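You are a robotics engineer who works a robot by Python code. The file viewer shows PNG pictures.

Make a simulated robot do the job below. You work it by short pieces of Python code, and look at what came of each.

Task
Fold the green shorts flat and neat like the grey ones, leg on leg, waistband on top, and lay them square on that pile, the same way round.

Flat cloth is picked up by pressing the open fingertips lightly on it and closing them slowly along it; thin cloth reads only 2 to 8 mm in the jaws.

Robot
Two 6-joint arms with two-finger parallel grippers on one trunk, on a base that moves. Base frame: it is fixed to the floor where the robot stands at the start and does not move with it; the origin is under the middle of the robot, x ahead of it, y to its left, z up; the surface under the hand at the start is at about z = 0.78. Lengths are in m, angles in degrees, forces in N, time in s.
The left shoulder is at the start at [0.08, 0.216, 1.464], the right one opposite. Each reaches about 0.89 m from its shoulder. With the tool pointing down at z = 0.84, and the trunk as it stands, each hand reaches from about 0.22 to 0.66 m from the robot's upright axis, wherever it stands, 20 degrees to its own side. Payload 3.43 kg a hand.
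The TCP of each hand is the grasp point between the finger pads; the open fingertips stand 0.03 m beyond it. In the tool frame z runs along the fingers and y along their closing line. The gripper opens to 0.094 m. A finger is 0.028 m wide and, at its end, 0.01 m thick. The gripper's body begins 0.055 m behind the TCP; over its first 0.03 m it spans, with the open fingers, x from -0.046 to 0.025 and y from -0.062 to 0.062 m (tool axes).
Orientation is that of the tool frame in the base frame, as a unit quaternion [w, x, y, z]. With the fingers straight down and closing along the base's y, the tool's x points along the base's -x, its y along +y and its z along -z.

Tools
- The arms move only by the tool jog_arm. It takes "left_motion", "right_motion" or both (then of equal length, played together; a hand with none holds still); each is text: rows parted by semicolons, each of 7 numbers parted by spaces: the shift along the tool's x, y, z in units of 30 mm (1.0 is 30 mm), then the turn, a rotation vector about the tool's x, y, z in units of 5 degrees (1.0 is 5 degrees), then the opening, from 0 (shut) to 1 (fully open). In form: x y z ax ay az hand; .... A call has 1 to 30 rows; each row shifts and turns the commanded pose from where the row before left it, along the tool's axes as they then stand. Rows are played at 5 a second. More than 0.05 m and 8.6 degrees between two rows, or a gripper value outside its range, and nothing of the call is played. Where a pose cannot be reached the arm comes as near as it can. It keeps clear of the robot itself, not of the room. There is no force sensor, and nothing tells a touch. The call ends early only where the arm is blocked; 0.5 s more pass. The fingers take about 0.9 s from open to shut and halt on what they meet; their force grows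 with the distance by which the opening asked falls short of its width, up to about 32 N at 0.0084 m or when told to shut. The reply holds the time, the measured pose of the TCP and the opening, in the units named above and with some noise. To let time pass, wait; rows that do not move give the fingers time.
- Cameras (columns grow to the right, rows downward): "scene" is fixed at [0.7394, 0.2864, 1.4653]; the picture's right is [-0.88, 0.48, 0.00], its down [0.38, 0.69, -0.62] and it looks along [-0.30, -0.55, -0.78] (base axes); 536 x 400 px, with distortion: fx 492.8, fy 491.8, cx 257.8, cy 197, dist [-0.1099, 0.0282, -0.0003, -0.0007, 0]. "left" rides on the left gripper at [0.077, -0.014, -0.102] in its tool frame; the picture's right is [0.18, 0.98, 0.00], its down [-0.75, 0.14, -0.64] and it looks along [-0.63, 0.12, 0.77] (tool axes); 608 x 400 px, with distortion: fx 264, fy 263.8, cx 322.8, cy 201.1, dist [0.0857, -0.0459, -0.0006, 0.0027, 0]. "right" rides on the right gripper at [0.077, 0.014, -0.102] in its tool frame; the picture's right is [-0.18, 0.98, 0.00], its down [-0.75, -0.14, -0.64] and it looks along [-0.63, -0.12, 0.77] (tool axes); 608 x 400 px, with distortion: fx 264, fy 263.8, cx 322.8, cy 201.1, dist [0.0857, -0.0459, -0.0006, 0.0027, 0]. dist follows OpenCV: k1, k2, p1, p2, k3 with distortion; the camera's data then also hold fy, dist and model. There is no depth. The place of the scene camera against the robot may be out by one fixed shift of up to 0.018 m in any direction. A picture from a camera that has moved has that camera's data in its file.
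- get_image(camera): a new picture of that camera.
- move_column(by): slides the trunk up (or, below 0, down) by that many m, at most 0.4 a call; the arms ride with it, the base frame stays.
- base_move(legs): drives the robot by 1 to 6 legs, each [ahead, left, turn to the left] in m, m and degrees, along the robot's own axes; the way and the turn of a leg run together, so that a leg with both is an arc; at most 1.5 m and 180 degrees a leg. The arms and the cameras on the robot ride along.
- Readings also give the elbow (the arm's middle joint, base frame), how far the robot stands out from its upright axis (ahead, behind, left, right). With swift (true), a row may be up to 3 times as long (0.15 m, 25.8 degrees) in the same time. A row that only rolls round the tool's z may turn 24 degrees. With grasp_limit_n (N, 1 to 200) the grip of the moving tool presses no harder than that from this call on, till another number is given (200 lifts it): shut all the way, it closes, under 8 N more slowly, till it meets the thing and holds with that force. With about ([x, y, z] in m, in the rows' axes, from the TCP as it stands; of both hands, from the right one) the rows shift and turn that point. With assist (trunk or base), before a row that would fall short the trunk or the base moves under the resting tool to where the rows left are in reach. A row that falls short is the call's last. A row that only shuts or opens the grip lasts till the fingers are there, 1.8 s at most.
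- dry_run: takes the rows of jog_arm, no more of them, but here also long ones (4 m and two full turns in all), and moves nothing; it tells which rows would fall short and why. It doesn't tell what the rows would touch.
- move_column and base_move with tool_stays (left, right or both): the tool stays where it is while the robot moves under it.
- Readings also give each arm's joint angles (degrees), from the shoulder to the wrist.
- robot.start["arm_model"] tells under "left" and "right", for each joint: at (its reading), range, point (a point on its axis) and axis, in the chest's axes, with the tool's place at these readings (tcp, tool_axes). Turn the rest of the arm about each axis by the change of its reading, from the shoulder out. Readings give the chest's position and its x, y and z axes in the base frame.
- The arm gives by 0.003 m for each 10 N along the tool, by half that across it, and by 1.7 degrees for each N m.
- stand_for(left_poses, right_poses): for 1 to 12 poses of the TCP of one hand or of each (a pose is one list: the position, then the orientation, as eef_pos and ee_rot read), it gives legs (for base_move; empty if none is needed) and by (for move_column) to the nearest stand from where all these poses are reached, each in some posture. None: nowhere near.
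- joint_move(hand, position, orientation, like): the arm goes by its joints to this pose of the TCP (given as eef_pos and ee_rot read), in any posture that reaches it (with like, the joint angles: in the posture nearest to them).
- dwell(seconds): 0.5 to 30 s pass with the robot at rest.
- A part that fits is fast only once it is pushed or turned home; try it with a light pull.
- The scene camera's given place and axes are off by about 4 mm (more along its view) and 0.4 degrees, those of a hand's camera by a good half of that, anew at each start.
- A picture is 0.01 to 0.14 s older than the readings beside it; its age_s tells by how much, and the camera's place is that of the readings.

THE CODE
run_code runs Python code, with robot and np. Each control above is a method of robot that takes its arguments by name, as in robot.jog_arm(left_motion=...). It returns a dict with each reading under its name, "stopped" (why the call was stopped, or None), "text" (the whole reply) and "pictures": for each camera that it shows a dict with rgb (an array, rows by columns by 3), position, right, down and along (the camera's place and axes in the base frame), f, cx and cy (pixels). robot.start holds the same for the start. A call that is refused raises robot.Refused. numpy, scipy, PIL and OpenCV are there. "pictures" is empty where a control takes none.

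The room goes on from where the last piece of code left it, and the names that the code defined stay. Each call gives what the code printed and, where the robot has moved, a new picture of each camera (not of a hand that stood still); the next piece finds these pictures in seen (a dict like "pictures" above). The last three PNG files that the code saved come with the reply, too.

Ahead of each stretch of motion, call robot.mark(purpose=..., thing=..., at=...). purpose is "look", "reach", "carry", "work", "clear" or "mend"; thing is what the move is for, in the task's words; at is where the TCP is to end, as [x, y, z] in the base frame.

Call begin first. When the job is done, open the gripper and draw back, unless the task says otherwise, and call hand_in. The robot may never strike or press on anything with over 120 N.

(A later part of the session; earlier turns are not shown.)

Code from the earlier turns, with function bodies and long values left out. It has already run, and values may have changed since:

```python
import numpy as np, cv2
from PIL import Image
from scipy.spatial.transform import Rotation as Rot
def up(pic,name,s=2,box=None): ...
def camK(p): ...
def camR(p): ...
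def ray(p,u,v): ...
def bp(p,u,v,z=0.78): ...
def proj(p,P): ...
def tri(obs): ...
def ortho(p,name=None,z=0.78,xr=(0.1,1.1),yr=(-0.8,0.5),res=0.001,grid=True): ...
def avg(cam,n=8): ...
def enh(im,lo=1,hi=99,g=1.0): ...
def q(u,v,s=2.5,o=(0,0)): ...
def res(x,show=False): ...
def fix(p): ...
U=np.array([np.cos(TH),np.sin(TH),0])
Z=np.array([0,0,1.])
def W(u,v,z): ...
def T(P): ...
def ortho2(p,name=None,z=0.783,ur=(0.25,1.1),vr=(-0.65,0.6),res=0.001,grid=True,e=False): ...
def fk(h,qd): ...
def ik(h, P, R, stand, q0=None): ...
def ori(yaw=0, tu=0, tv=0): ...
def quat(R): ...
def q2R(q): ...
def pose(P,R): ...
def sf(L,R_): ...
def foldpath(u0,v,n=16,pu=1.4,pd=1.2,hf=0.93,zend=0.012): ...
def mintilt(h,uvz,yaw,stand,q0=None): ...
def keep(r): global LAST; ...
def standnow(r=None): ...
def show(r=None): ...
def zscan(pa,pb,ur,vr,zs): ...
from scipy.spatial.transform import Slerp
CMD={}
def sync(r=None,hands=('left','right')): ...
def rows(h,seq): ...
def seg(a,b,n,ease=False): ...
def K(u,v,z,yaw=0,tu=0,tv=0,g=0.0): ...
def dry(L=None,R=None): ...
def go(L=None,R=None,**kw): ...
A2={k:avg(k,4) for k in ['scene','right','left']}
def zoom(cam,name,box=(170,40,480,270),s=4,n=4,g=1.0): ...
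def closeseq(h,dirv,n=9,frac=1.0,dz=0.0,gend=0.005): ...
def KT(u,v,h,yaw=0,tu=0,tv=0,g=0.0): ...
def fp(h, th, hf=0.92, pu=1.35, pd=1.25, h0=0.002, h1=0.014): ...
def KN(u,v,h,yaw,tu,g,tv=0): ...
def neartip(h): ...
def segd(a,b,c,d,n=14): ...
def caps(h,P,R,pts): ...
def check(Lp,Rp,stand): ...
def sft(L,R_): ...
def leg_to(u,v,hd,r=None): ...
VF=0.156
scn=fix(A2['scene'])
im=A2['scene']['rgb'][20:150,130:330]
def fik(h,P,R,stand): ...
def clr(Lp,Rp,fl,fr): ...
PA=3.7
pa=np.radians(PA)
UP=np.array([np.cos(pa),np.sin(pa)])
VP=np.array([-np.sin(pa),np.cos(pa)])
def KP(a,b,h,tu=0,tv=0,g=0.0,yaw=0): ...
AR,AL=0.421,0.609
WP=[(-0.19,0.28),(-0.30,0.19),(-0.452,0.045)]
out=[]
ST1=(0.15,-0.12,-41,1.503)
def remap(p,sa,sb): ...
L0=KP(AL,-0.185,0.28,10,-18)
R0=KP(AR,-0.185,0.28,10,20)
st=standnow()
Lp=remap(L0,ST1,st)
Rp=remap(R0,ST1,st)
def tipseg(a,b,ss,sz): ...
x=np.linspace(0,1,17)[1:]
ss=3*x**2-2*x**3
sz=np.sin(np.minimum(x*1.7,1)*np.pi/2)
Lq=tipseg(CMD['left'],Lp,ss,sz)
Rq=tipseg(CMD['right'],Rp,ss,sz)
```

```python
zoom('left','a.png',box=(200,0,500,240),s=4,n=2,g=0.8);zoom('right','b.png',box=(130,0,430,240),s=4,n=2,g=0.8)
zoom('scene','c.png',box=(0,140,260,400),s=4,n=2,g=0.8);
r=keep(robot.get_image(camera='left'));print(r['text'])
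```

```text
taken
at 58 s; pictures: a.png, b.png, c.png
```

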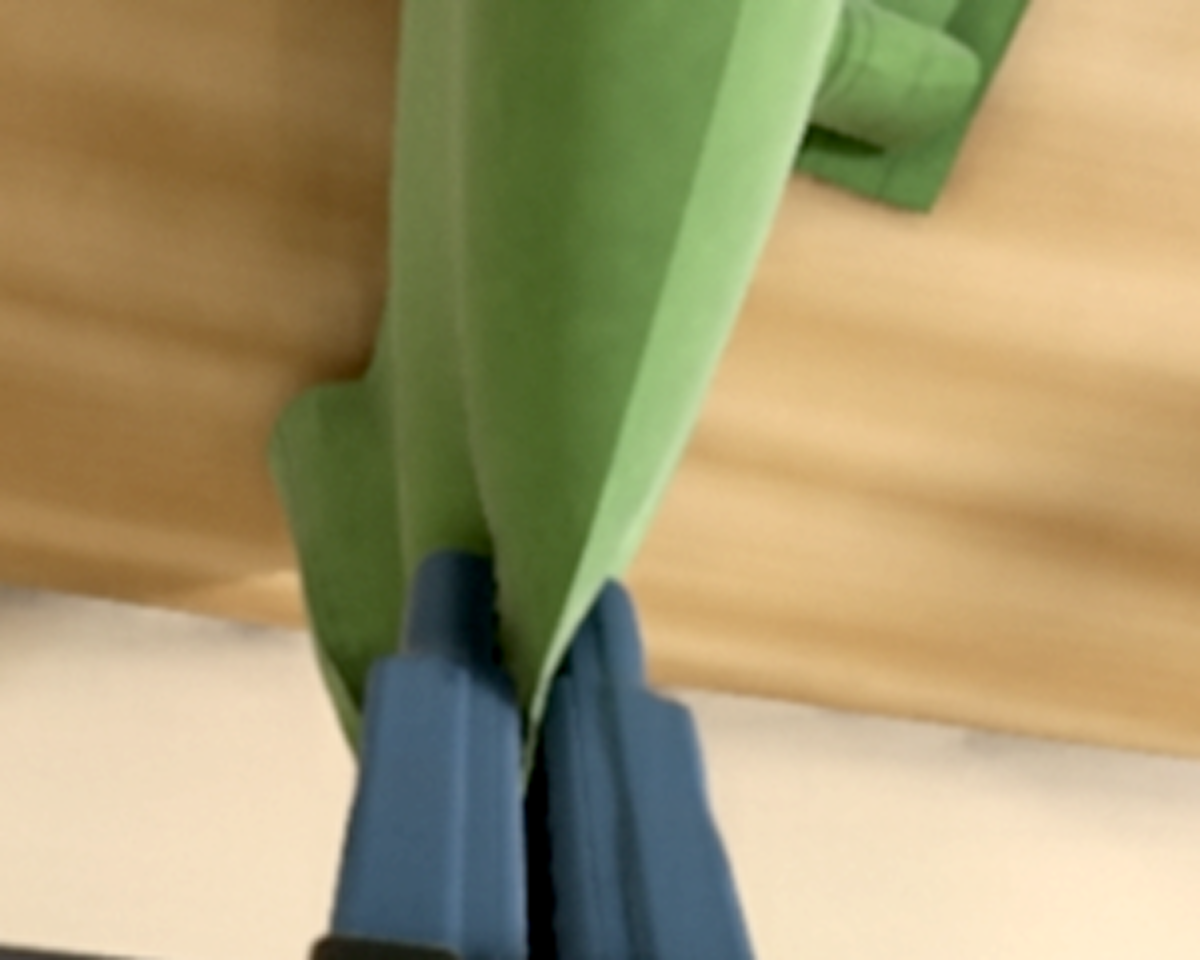

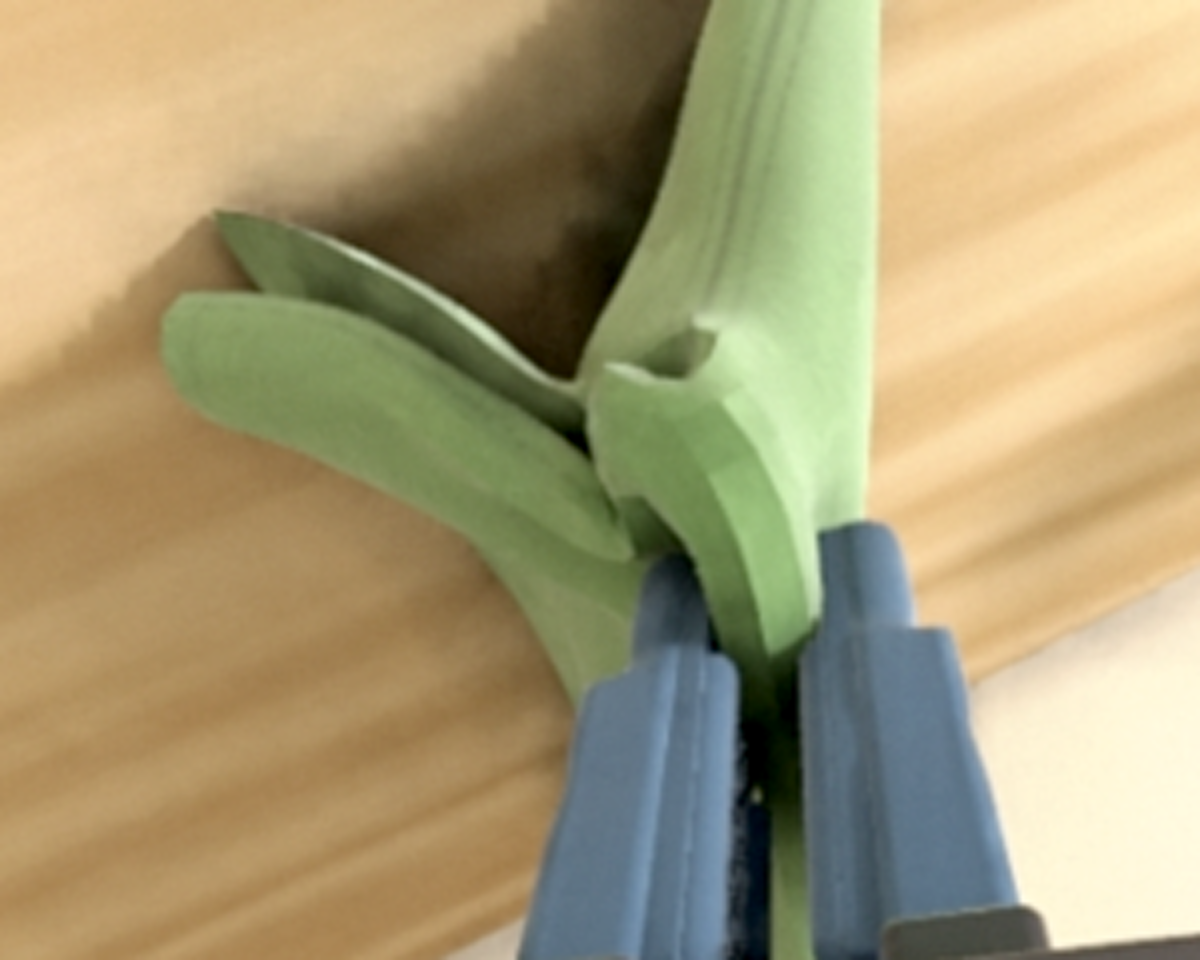

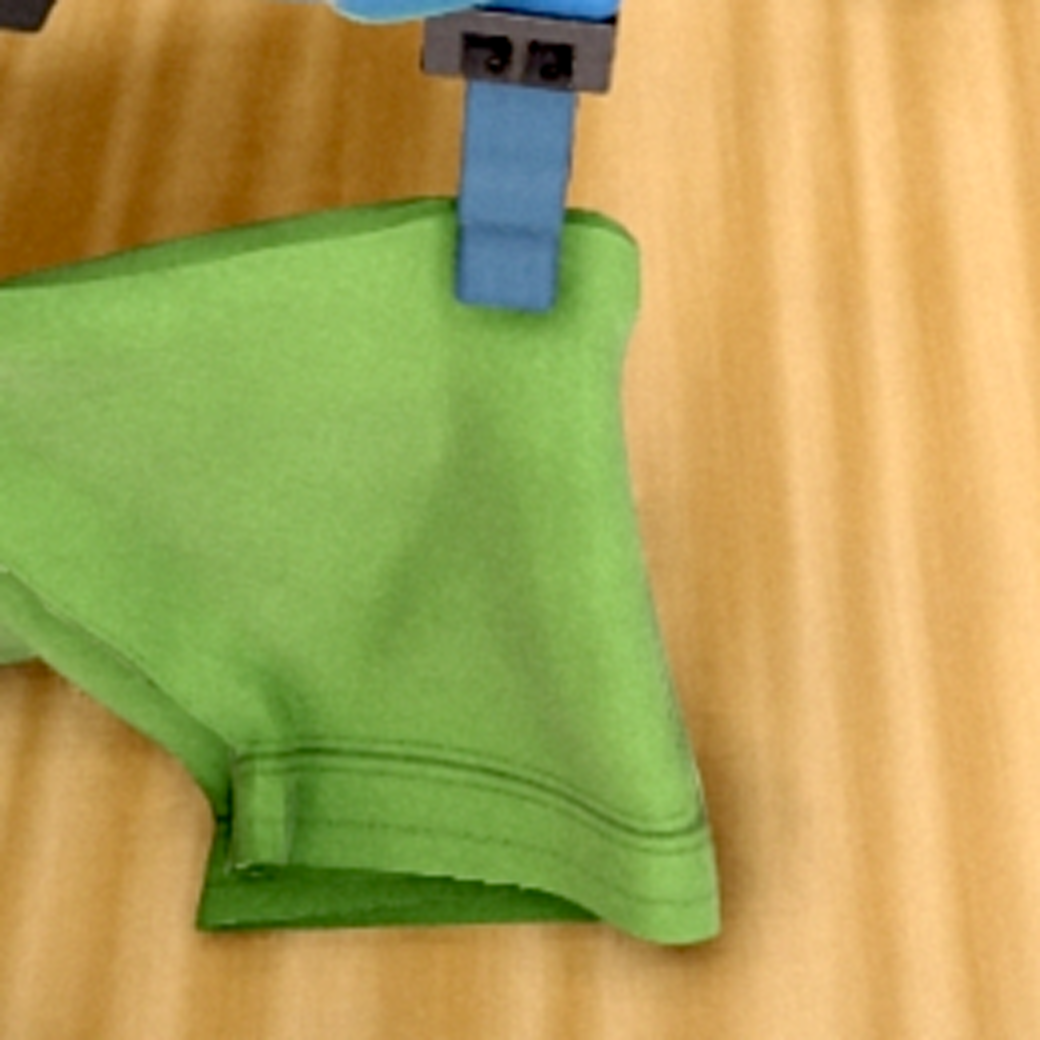

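```python
r=keep(robot.dwell(seconds=0.5));show()
B={k:avg(k,2) for k in ['scene','left','right']}
s_=fix(B['scene'])
for nm,a,b in [('inner corner',q(197,930,4,(0,140)),q(930,211,4,(200,0))),('outer roll',q(250,875,4,(0,140)),q(965,110,4,(200,0)))]:
    X,e=tri([(s_,*a),(B['left'],*b)]);t=T(X);print(nm,t.round(3),np.round(e,4),'dist to left tips',np.linalg.norm(t-[0.888,0.16,0.975]).round(3))
print('near waist',T(bp(s_,*q(700,942,4,(0,140)),0.785)).round(3))
for z in [0.782,0.80]:
    print(z,'inner hem corner',T(bp(B['right'],*q(216,211,4,(130,0)),z)).round(3),'outer',T(bp(B['right'],*q(168,310,4,(130,0)),z)).round(3))
X,e=tri([(s_,*q(0,665,4,(0,140))),(B['left'],*q(272,430,4,(200,0)))]);print(T(X),e)
up(B['scene'],'a.png',2);
```

```text
t 58.5 stopped None stand [  0.167   0.159 -24.      1.502]
  left [0.8882 0.1565 1.0057] open 0.0075 z [-0.003  0.004 -1.   ] x [-1.  0.  0.] [7.2, 41.7, 0.0, 46.7, -0.2, -88.5, 16.7]
  right [0.6931 0.1464 1.0159] open 0.012 z [ 0.244  0.391 -0.888] x [-0.97  0.1  -0.22] [-39.4, 25.4, 0.0, 72.5, 18.6, -77.6, 17.4]
inner corner [0.851 0.267 0.787] [0.0026 0.0026] dist to left tips 0.22
outer roll [0.827 0.257 0.806] [0.0031 0.0031] dist to left tips 0.204
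near waist [0.675 0.292 0.785]
0.782 inner hem corner [0.699 0.107 0.782] outer [0.715 0.084 0.782]
0.8 inner hem corner [0.693 0.108 0.8  ] outer [0.708 0.087 0.8  ]
[0.99502202 0.08240376 0.66038595] [0.002480349241310266, 0.00248034924131027]
at 59 s; pictures: scene, a.png
```

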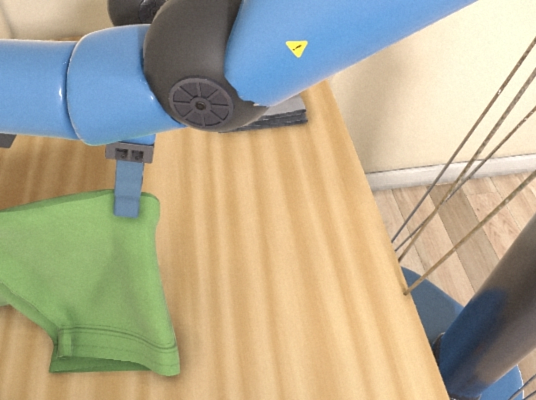

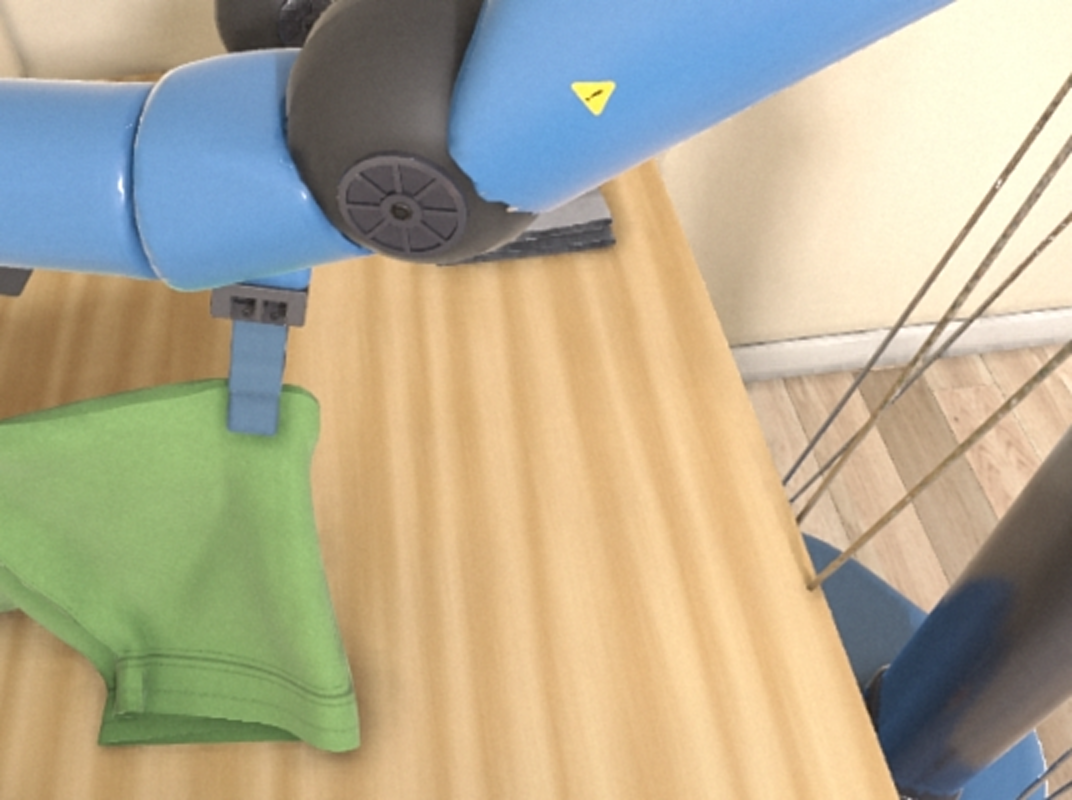

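```python
sync();P,R,_=CMD['left']
R=ori(0)
Lq=[(P,R,0.022),(P-Z*0.004,R,0.034),(P-Z*0.014,R,0.04),(P-Z*0.026-U*0.002,R,0.04),(P-Z*0.038-U*0.004,R,0.04),(P-Z*0.048-U*0.005,R,0.04),(P-Z*0.054-U*0.006,R,0.04)]
print(check(Lq[-1],CMD['right'],standnow())[:4])
r=dry(Lq,None)
if 'every row' in r['text']:
    robot.mark(purpose='mend',thing='green shorts',at=list(Lq[-1][0]))
    go(Lq,None)
    zoom('left','a.png',box=(200,0,500,240),s=4,n=2,g=0.8);zoom('right','b.png',box=(130,0,430,240),s=4,n=2,g=0.8)
    zoom('scene','c.png',box=(0,140,260,400),s=4,n=2,g=0.8);
```

```text
(np.True_, np.float64(0.034), array([  7.,  44.,   0.,  32.,  -0., -76.,  17.]), array([-40.,  26.,   0.,  72.,  19., -78.,  18.]))
every row is in reach
t 60.5 stopped None stand [  0.167   0.159 -24.      1.502]
  left [0.8819 0.1564 0.9523] open 0.0396 z [ 0.003 -0.004 -1.   ] x [-1.   -0.01 -0.  ] [7.1, 44.0, 0.0, 32.4, 0.1, -76.3, 17.2]
  right [0.6928 0.1465 1.016 ] open 0.012 z [ 0.244  0.391 -0.888] x [-0.97  0.1  -0.22] [-39.4, 25.4, 0.0, 72.5, 18.7, -77.7, 17.4]
  err left [-0.0003 -0.0002  0.0006]
  err right [-0.0004  0.0001  0.0001]
at 61 s; pictures: scene, left, a.png, b.png, c.png
```

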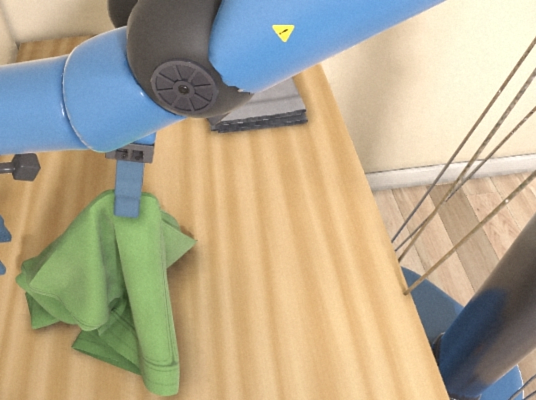

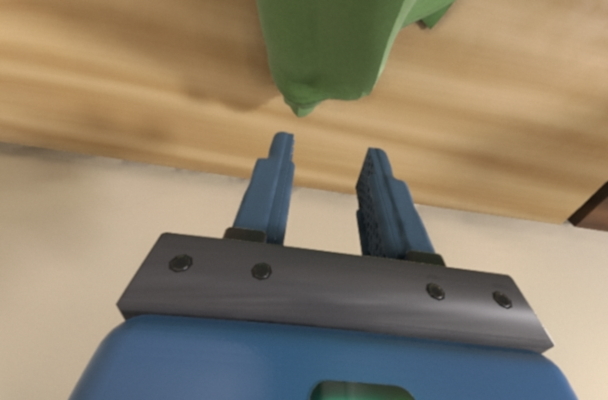

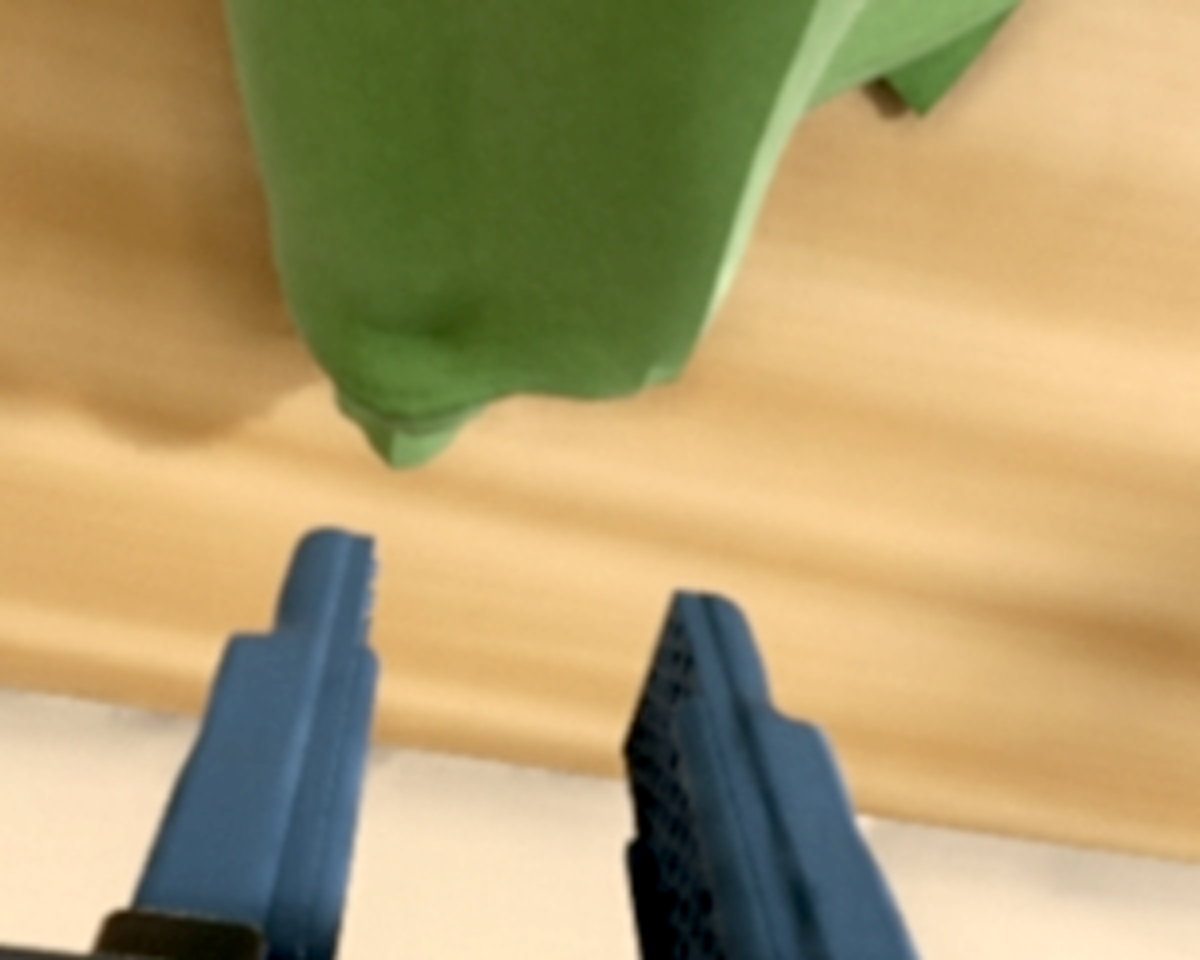

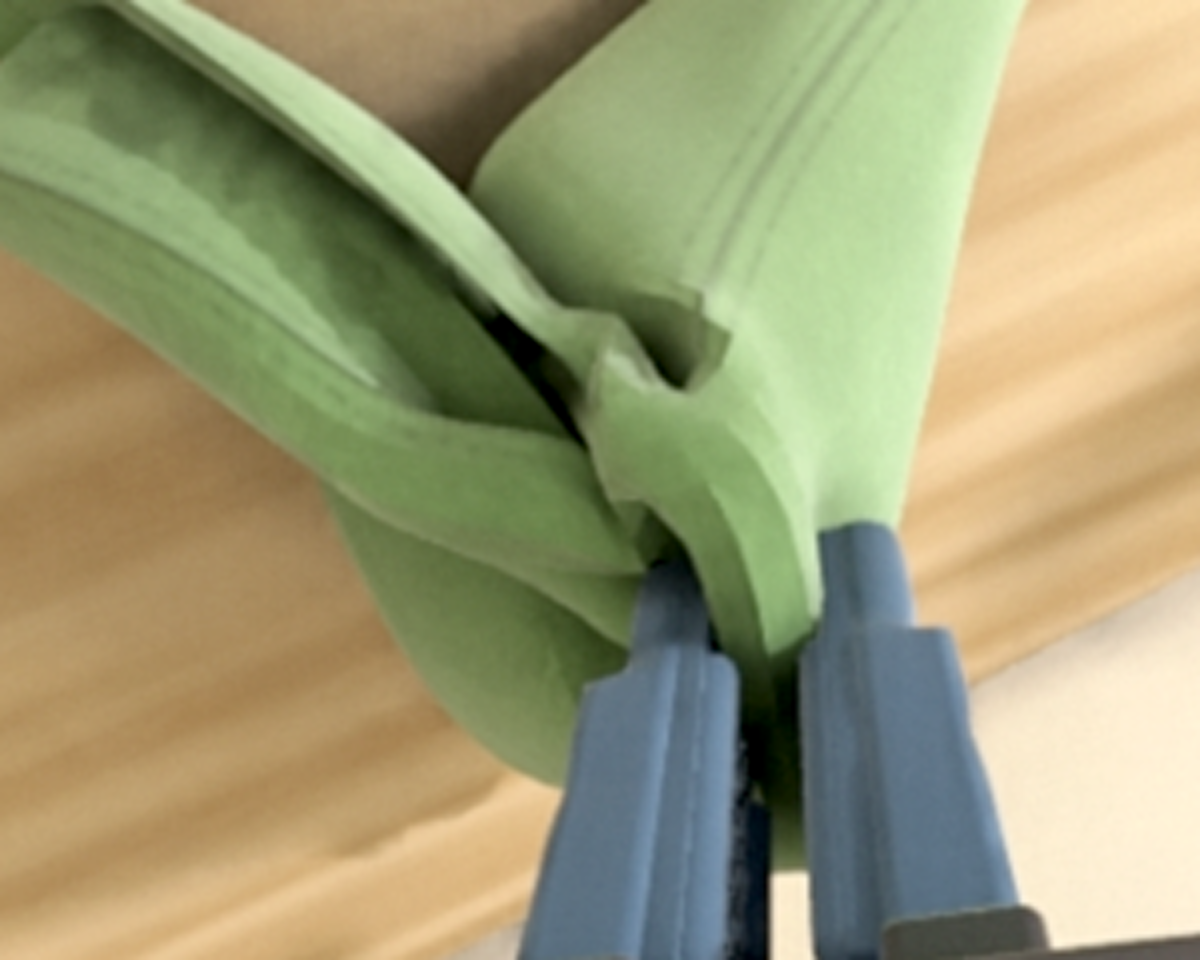

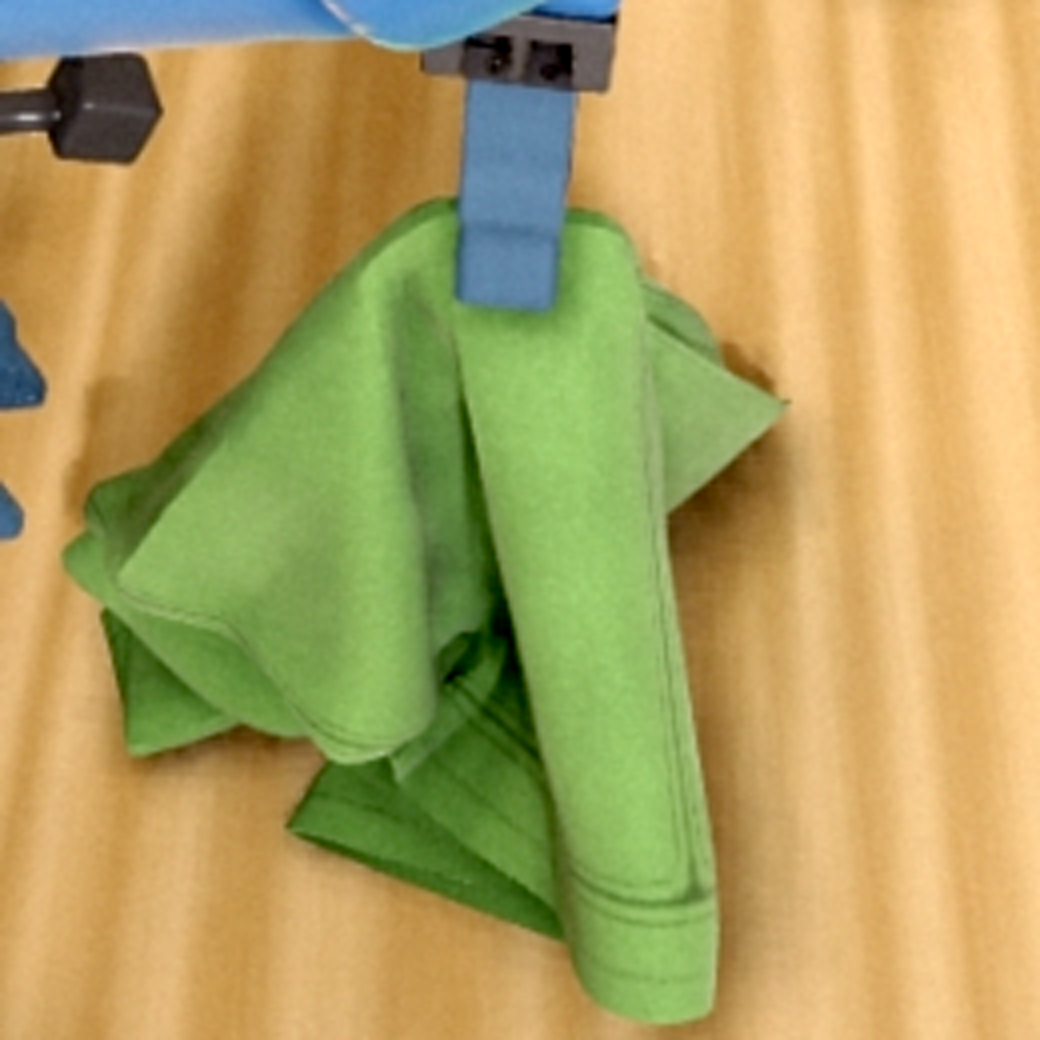

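```python
B={k:avg(k,6) for k in ['scene','left','right']}
s_=fix(B['scene'])
im=B['scene']['rgb'][230:370,0:130];Image.fromarray(cv2.resize(enh(im,g=0.9),None,fx=8,fy=8,interpolation=cv2.INTER_CUBIC)).save('a.png')
im=B['left']['rgb'][0:140,240:470];Image.fromarray(cv2.resize(enh(im,0.5,60,g=1.0),None,fx=6,fy=6,interpolation=cv2.INTER_CUBIC)).save('b.png')
up(B['right'],'c.png',2)
for nm,a,b in [('inner tip',q(64,558,4,(0,140)),q(400,468,4,(200,0))),('outer tip',q(87,510,4,(0,140)),q(400,418,4,(200,0))),('outer 2nd fold',q(118,578,4,(0,140)),q(675,380,4,(200,0))),('waist inner corner',q(288,827,4,(0,140)),q(921,112,4,(200,0)))]:
    X,e=tri([(s_,*a),(B['left'],*b)]);print(nm,T(X).round(3),np.round(e,4))
```

```text
inner tip [0.895 0.138 0.834] [0.0026 0.0026]
outer tip [0.875 0.138 0.862] [0.0017 0.0017]
outer 2nd fold [0.853 0.179 0.882] [0.0028 0.0028]
waist inner corner [0.821 0.233 0.788] [0.0028 0.0028]
at 61 s; pictures: a.png, b.png, c.png
```

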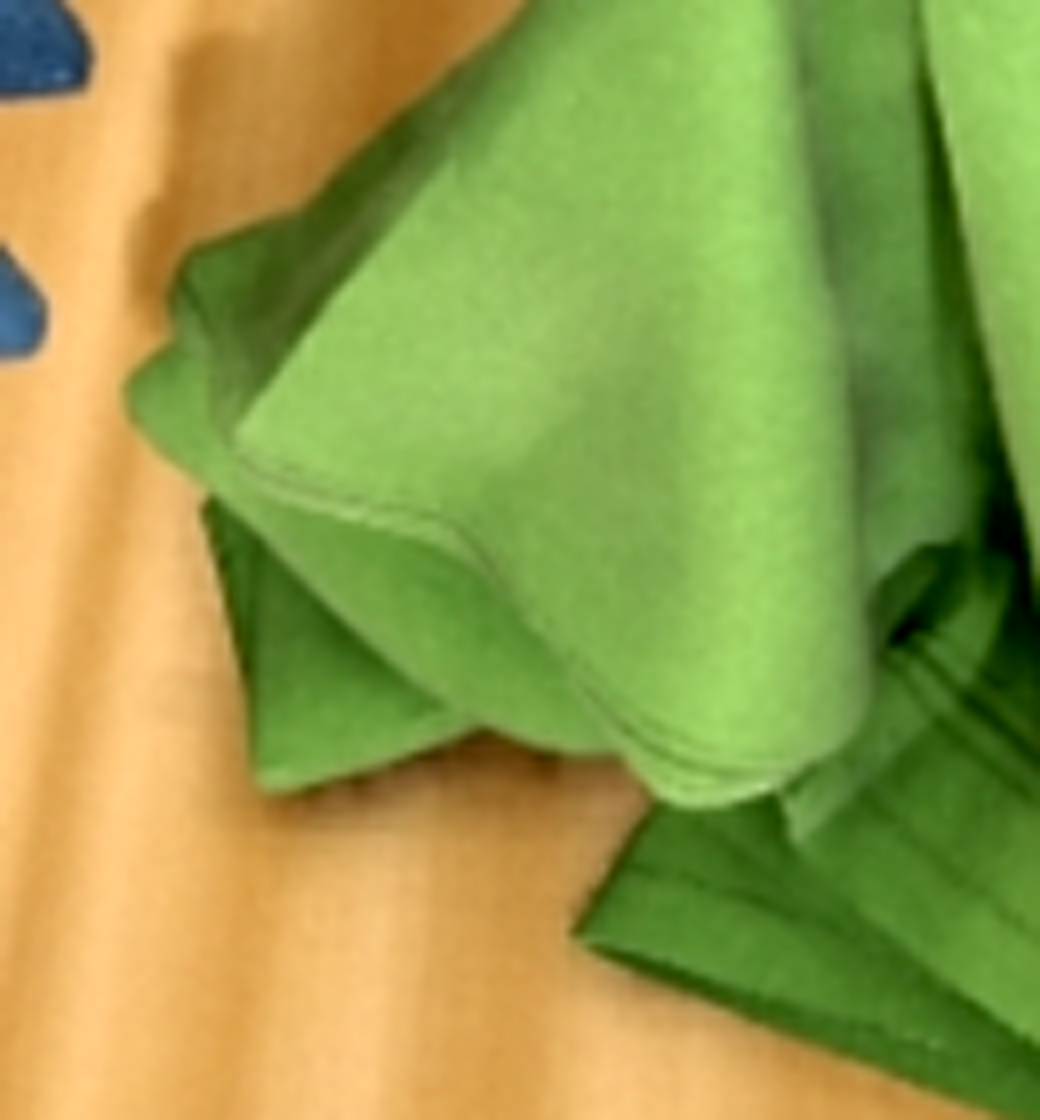

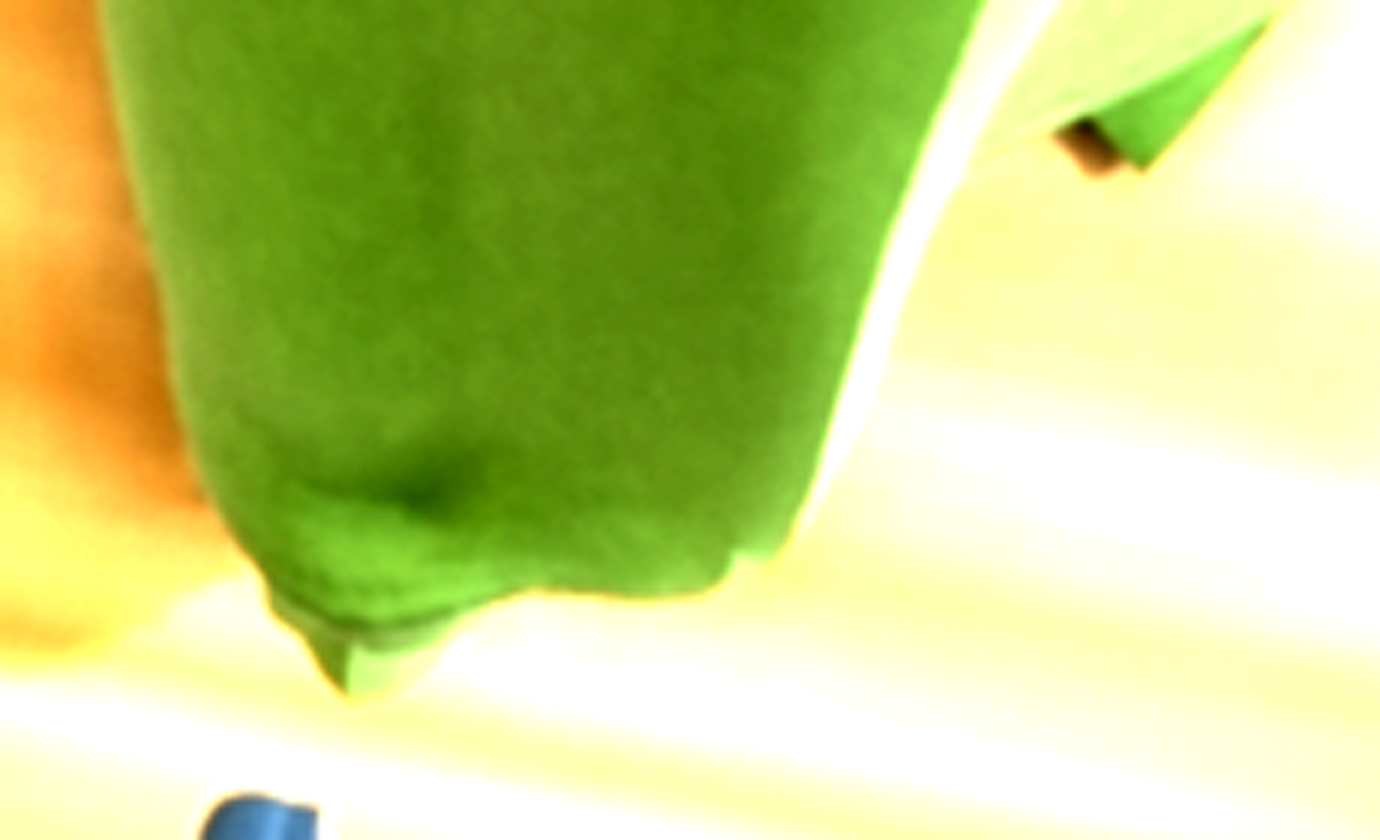

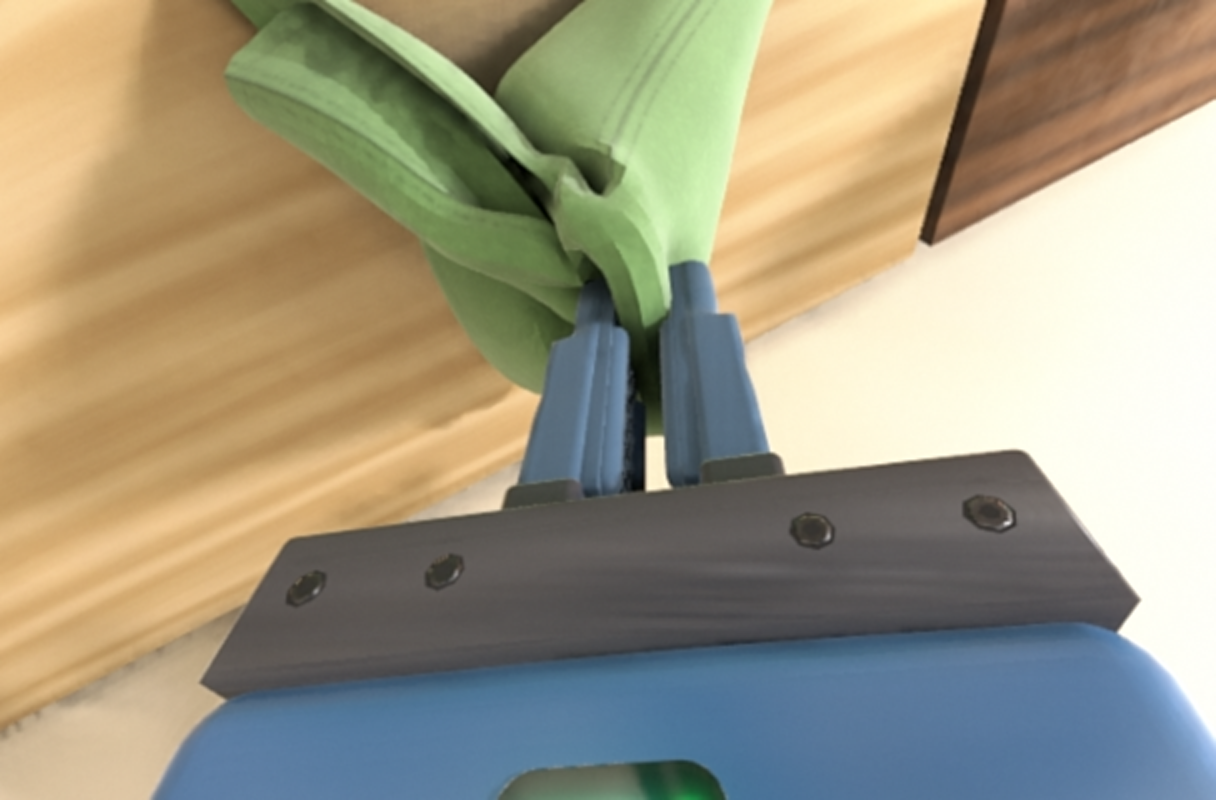

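```python
st=standnow()
def tip(h): P,R,g=CMD[h];return T(P+0.03*R[:,2])-[0,0,.78]
tr=tip('right');print(tr,tip('left'))
for cz in [1.44,1.42,1.40,1.38]:
  for tuL in [0,-12,-20]:
    for tu,tv in [(14,24),(20,38)]:
        ok,c,ql,qr,_,_=check(KT(0.829,0.165,0.074,0,tuL),KT(*tr,0,tu,tv),(*st[:3],cz))
        print(cz,tuL,tu,tv,ok,c,ql[[3,5]],qr[[3,4,5]])
```

```text
[0.70044143 0.15811414 0.20926937] [0.88222954 0.15653246 0.1417    ]
1.44 0 14 24 True -0.022 [ 57. -87.] [ 81.  18. -88.]
1.44 0 20 38 True 0.006 [ 57. -87.] [ 85.  31. -77.]
1.44 -12 14 24 True -0.007 [ 32. -87.] [ 81.  18. -88.]
1.44 -12 20 38 True 0.022 [ 32. -87.] [ 85.  31. -77.]
1.44 -20 14 24 False 0.016 [ 12. -80.] [ 81.  18. -88.]
1.44 -20 20 38 False 0.043 [ 12. -80.] [ 85.  31. -77.]
1.42 0 14 24 True -0.02 [ 62. -91.] [ 84.  18. -91.]
1.42 0 20 38 True 0.006 [ 62. -91.] [ 88.  31. -79.]
1.42 -12 14 24 True -0.011 [ 40. -93.] [ 84.  18. -91.]
1.42 -12 20 38 True 0.017 [ 40. -93.] [ 88.  31. -79.]
1.42 -20 14 24 False 0.012 [ 12. -84.] [ 84.  18. -91.]
1.42 -20 20 38 False 0.039 [ 12. -84.] [ 88.  31. -79.]
1.4 0 14 24 True -0.018 [ 66. -95.] [ 86.  18. -93.]
1.4 0 20 38 True 0.007 [ 66. -95.] [ 91.  30. -82.]
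1.4 -12 14 24 True -0.012 [ 47. -97.] [ 86.  18. -93.]
1.4 -12 20 38 True 0.016 [ 47. -97.] [ 91.  30. -82.]
1.4 -20 14 24 True 0.007 [ 12. -87.] [ 86.  18. -93.]
1.4 -20 20 38 True 0.035 [ 12. -87.] [ 91.  30. -82.]
1.38 0 14 24 True -0.014 [ 70. -98.] [ 88.  19. -96.]
1.38 0 20 38 True 0.009 [ 70. -98.] [ 93.  30. -85.]
1.38 -12 14 24 True -0.01 [  52. -102.] [ 88.  19. -96.]
1.38 -12 20 38 True 0.016 [  52. -102.] [ 93.  30. -85.]
1.38 -20 14 24 True -0.009 [ 30. -99.] [ 88.  19. -96.]
1.38 -20 20 38 True 0.02 [ 30. -99.] [ 93.  30. -85.]
at 61 s; pictures: none, as the robot has not moved
```

```python
Lp=KT(0.833,0.165,0.15,0,-12,g=0.094);Rp=KT(*tr,0,22,48)
n=6;Lq=seg(CMD['left'],Lp,n);x=np.linspace(0,1,n+1)[1:];Rq=tipseg(CMD['right'],Rp,x,x)
print([check(a,b,st)[:2] for a,b in zip(Lq,Rq)]);print(check(KT(0.829,0.165,0.074,0,-12),Rp,(*st[:3],1.43))[:4])
r=dry(Lq,Rq)
if 'every row' in r['text']:
    robot.mark(purpose='mend',thing='green shorts',at=list(KT(0.829,0.165,0.074,0,-12)[0]))
    go(Lq,Rq)
    B2={k:avg(k,4) for k in ['scene','left','right']}
    im=B2['scene']['rgb'][170:400,0:220];Image.fromarray(cv2.resize(enh(im,g=0.9),None,fx=5,fy=5,interpolation=cv2.INTER_CUBIC)).save('a.png')
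    im=B2['left']['rgb'][0:250,150:520];Image.fromarray(cv2.resize(enh(im,0.5,90,g=0.9),None,fx=3.6,fy=3.6,interpolation=cv2.INTER_CUBIC)).save('b.png')
```

```text
[(np.True_, np.float64(0.04)), (np.True_, np.float64(0.047)), (np.True_, np.float64(0.054)), (np.True_, np.float64(0.062)), (np.True_, np.float64(0.07)), (np.True_, np.float64(0.078))]
(np.True_, np.float64(0.038), array([  8.,  42.,   0.,  37.,   3., -90.,  16.]), array([-32.,  18.,   0.,  85.,  41., -72.,  16.]))
every row is in reach
t 63.6 stopped None stand [  0.167   0.159 -24.      1.502]
  left [0.8391 0.1642 0.9597] open 0.0939 z [-0.204 -0.001 -0.979] x [-0.98  0.    0.2 ] [7.8, 42.3, 0.0, 36.4, 3.4, -89.9, 15.8]
  right [0.6888 0.137  1.0089] open 0.012 z [ 0.376  0.691 -0.617] x [-0.93  0.28 -0.25] [-32.0, 17.7, 0.0, 73.0, 45.4, -62.6, 6.7]
  err left [-0.0002 -0.0008  0.0004]
  err right [-0.0004 -0.0004  0.001 ]
at 64 s; pictures: scene, right, left, a.png, b.png
```

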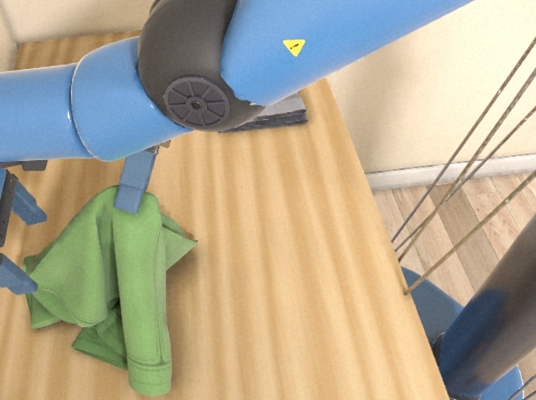

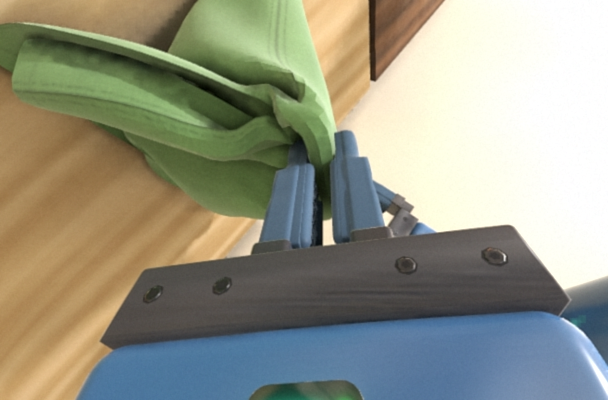

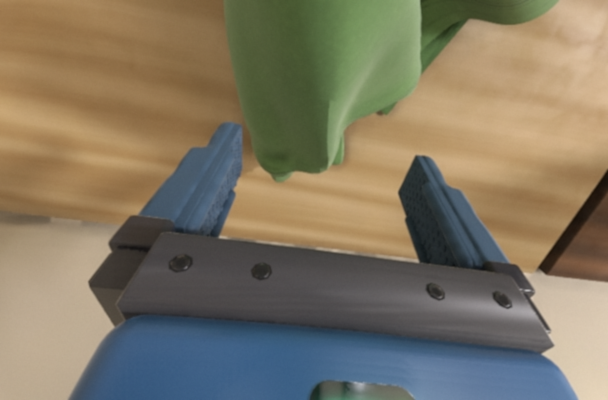

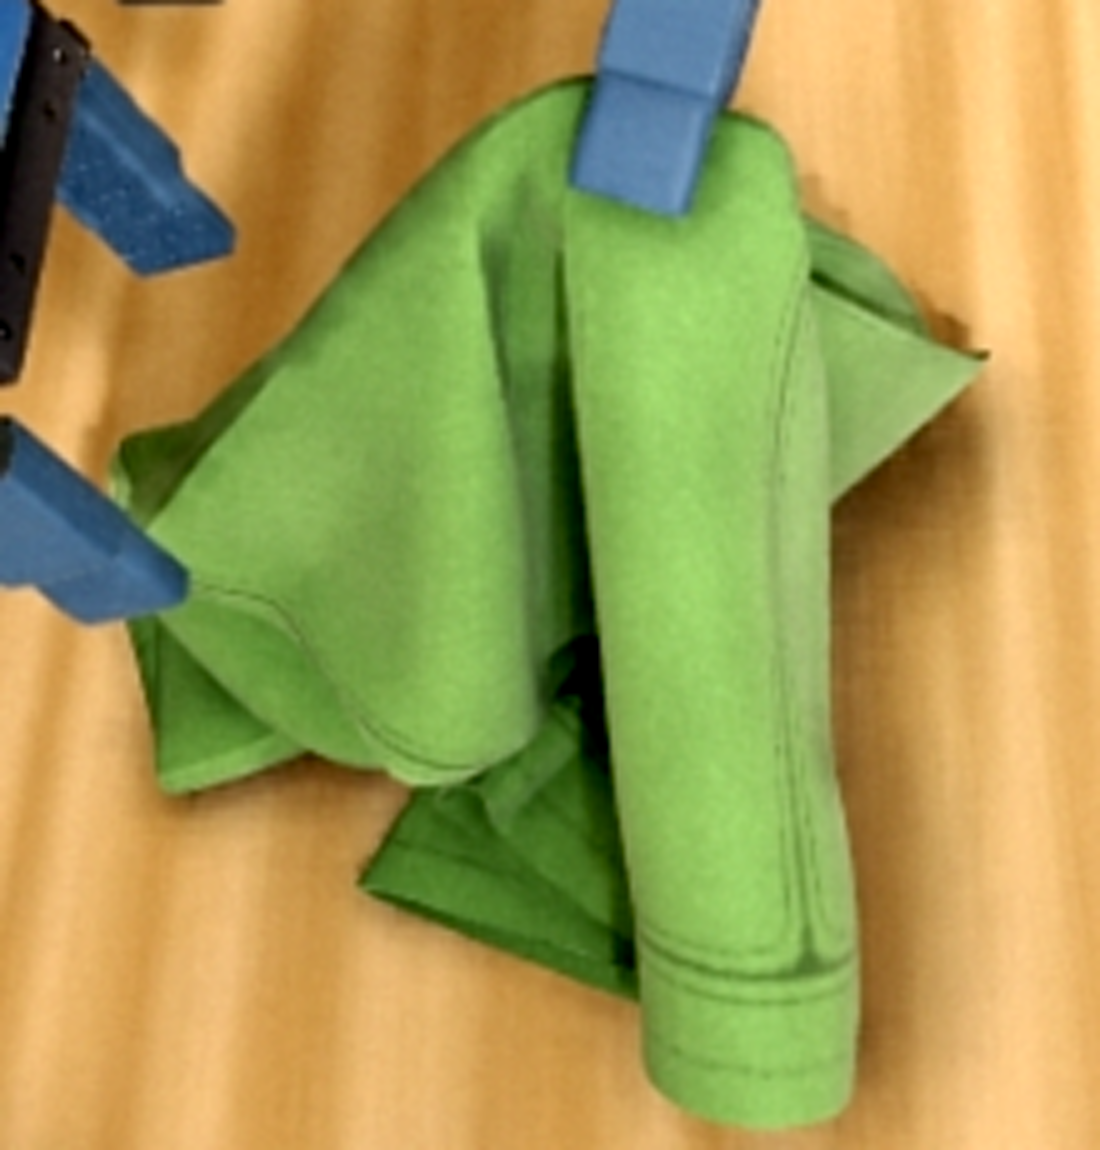

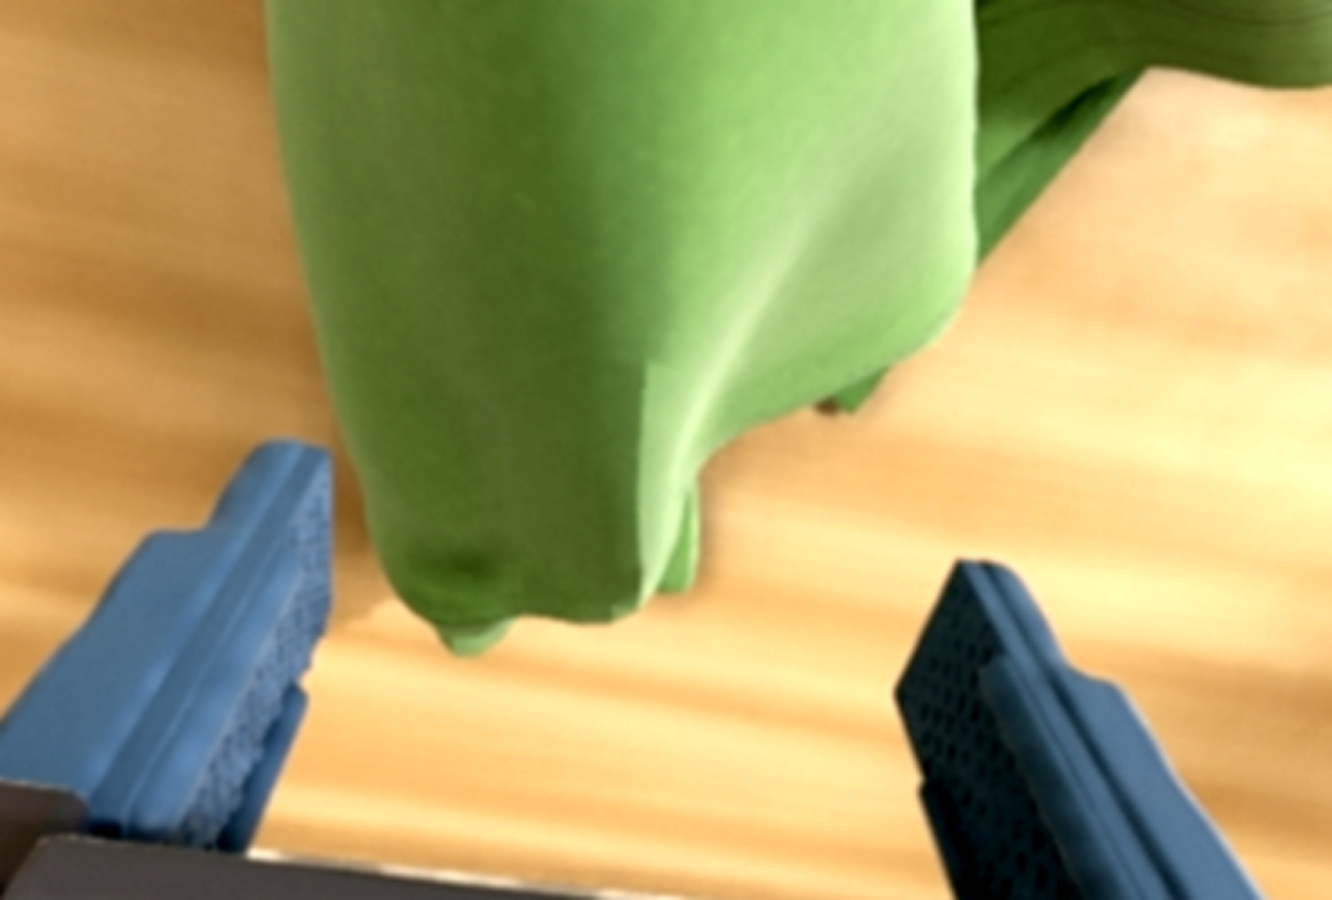

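```python
s2=fix(B2['scene'])
for nm,a,b in [('outer tip',q(112,462,5,(0,170)),q(465,622,3.6,(150,0))),('2nd fold',q(147,535,5,(0,170)),q(640,605,3.6,(150,0))),('hem corner',q(168,793,5,(0,170)),q(690,590,3.6,(150,0)))]:
    X,e=tri([(s2,*a),(B2['left'],*b)]);print(nm,T(X).round(3),np.round(e,4))
print('inner tip',T(bp(B2['left'],*q(465,655,3.6,(150,0)),0.834)).round(3))
for uv in [(345,450),(300,250),(700,470),(860,380)]:
    print(uv,[T(bp(B2['left'],*q(*uv,3.6,(150,0)),z)).round(3)[:2] for z in (0.85,0.87,0.89)])
```

```text
outer tip [0.87  0.136 0.873] [0.0007 0.0007]
2nd fold [0.85  0.172 0.89 ] [0.0024 0.0024]
hem corner [0.879 0.199 0.791] [0.0033 0.0033]
inner tip [0.896 0.135 0.834]
(345, 450) [array([0.843, 0.104]), array([0.837, 0.108]), array([0.832, 0.112])]
(300, 250) [array([0.804, 0.094]), array([0.802, 0.099]), array([0.8  , 0.104])]
(700, 470) [array([0.833, 0.185]), array([0.828, 0.182]), array([0.824, 0.179])]
(860, 380) [array([0.807, 0.216]), array([0.805, 0.21 ]), array([0.803, 0.204])]
at 64 s; pictures: none, as the robot has not moved
```

```python
Lq=seg(CMD['left'],KT(0.821,0.146,0.15,0,-12,g=0.094),2)
print(check(KT(0.821,0.146,0.078,0,-12),CMD['right'],(*st[:3],1.43))[:4])
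r=go(Lq,None)
r=keep(robot.move_column(by=-0.07,tool_stays='right'));show();sync()
B3={k:avg(k,4) for k in ['scene','left']}
im=B3['scene']['rgb'][170:400,0:220];Image.fromarray(cv2.resize(enh(im,g=0.9),None,fx=5,fy=5,interpolation=cv2.INTER_CUBIC)).save('a.png')
im=B3['left']['rgb'][0:250,150:520];Image.fromarray(cv2.resize(enh(im,0.5,95,g=0.9),None,fx=3.6,fy=3.6,interpolation=cv2.INTER_CUBIC)).save('b.png')
```

```text
(np.True_, np.float64(0.024), array([  6.,  41.,   0.,  39.,   4., -91.,  18.]), array([-32.,  18.,   0.,  85.,  41., -72.,  16.]))
t 64.5 stopped None stand [  0.167   0.159 -24.      1.502]
  left [0.8268 0.1457 0.9595] open 0.0939 z [-0.204 -0.002 -0.979] x [-0.98  0.    0.2 ] [5.7, 40.3, 0.0, 40.1, 3.7, -91.5, 18.0]
  right [0.6882 0.1369 1.0091] open 0.012 z [ 0.376  0.691 -0.617] x [-0.93  0.28 -0.25] [-32.0, 17.7, 0.0, 73.1, 45.4, -62.6, 6.7]
  err left [-0.0004 -0.0003  0.0002]
  err right [-0.001  -0.0005  0.0012]
t 66.3 stopped None stand [  0.167   0.159 -24.      1.433]
  left [0.8273 0.1458 0.89  ] open 0.0939 z [-0.202 -0.001 -0.979] x [-0.98  0.    0.2 ] [5.7, 40.4, 0.0, 39.9, 3.8, -91.3, 18.0]
  right [0.6883 0.1374 1.0093] open 0.012 z [ 0.376  0.691 -0.617] x [-0.93  0.28 -0.25] [-32.0, 17.7, 0.0, 85.5, 41.7, -71.6, 16.1]
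at 66 s; pictures: scene, left, a.png, b.png
```

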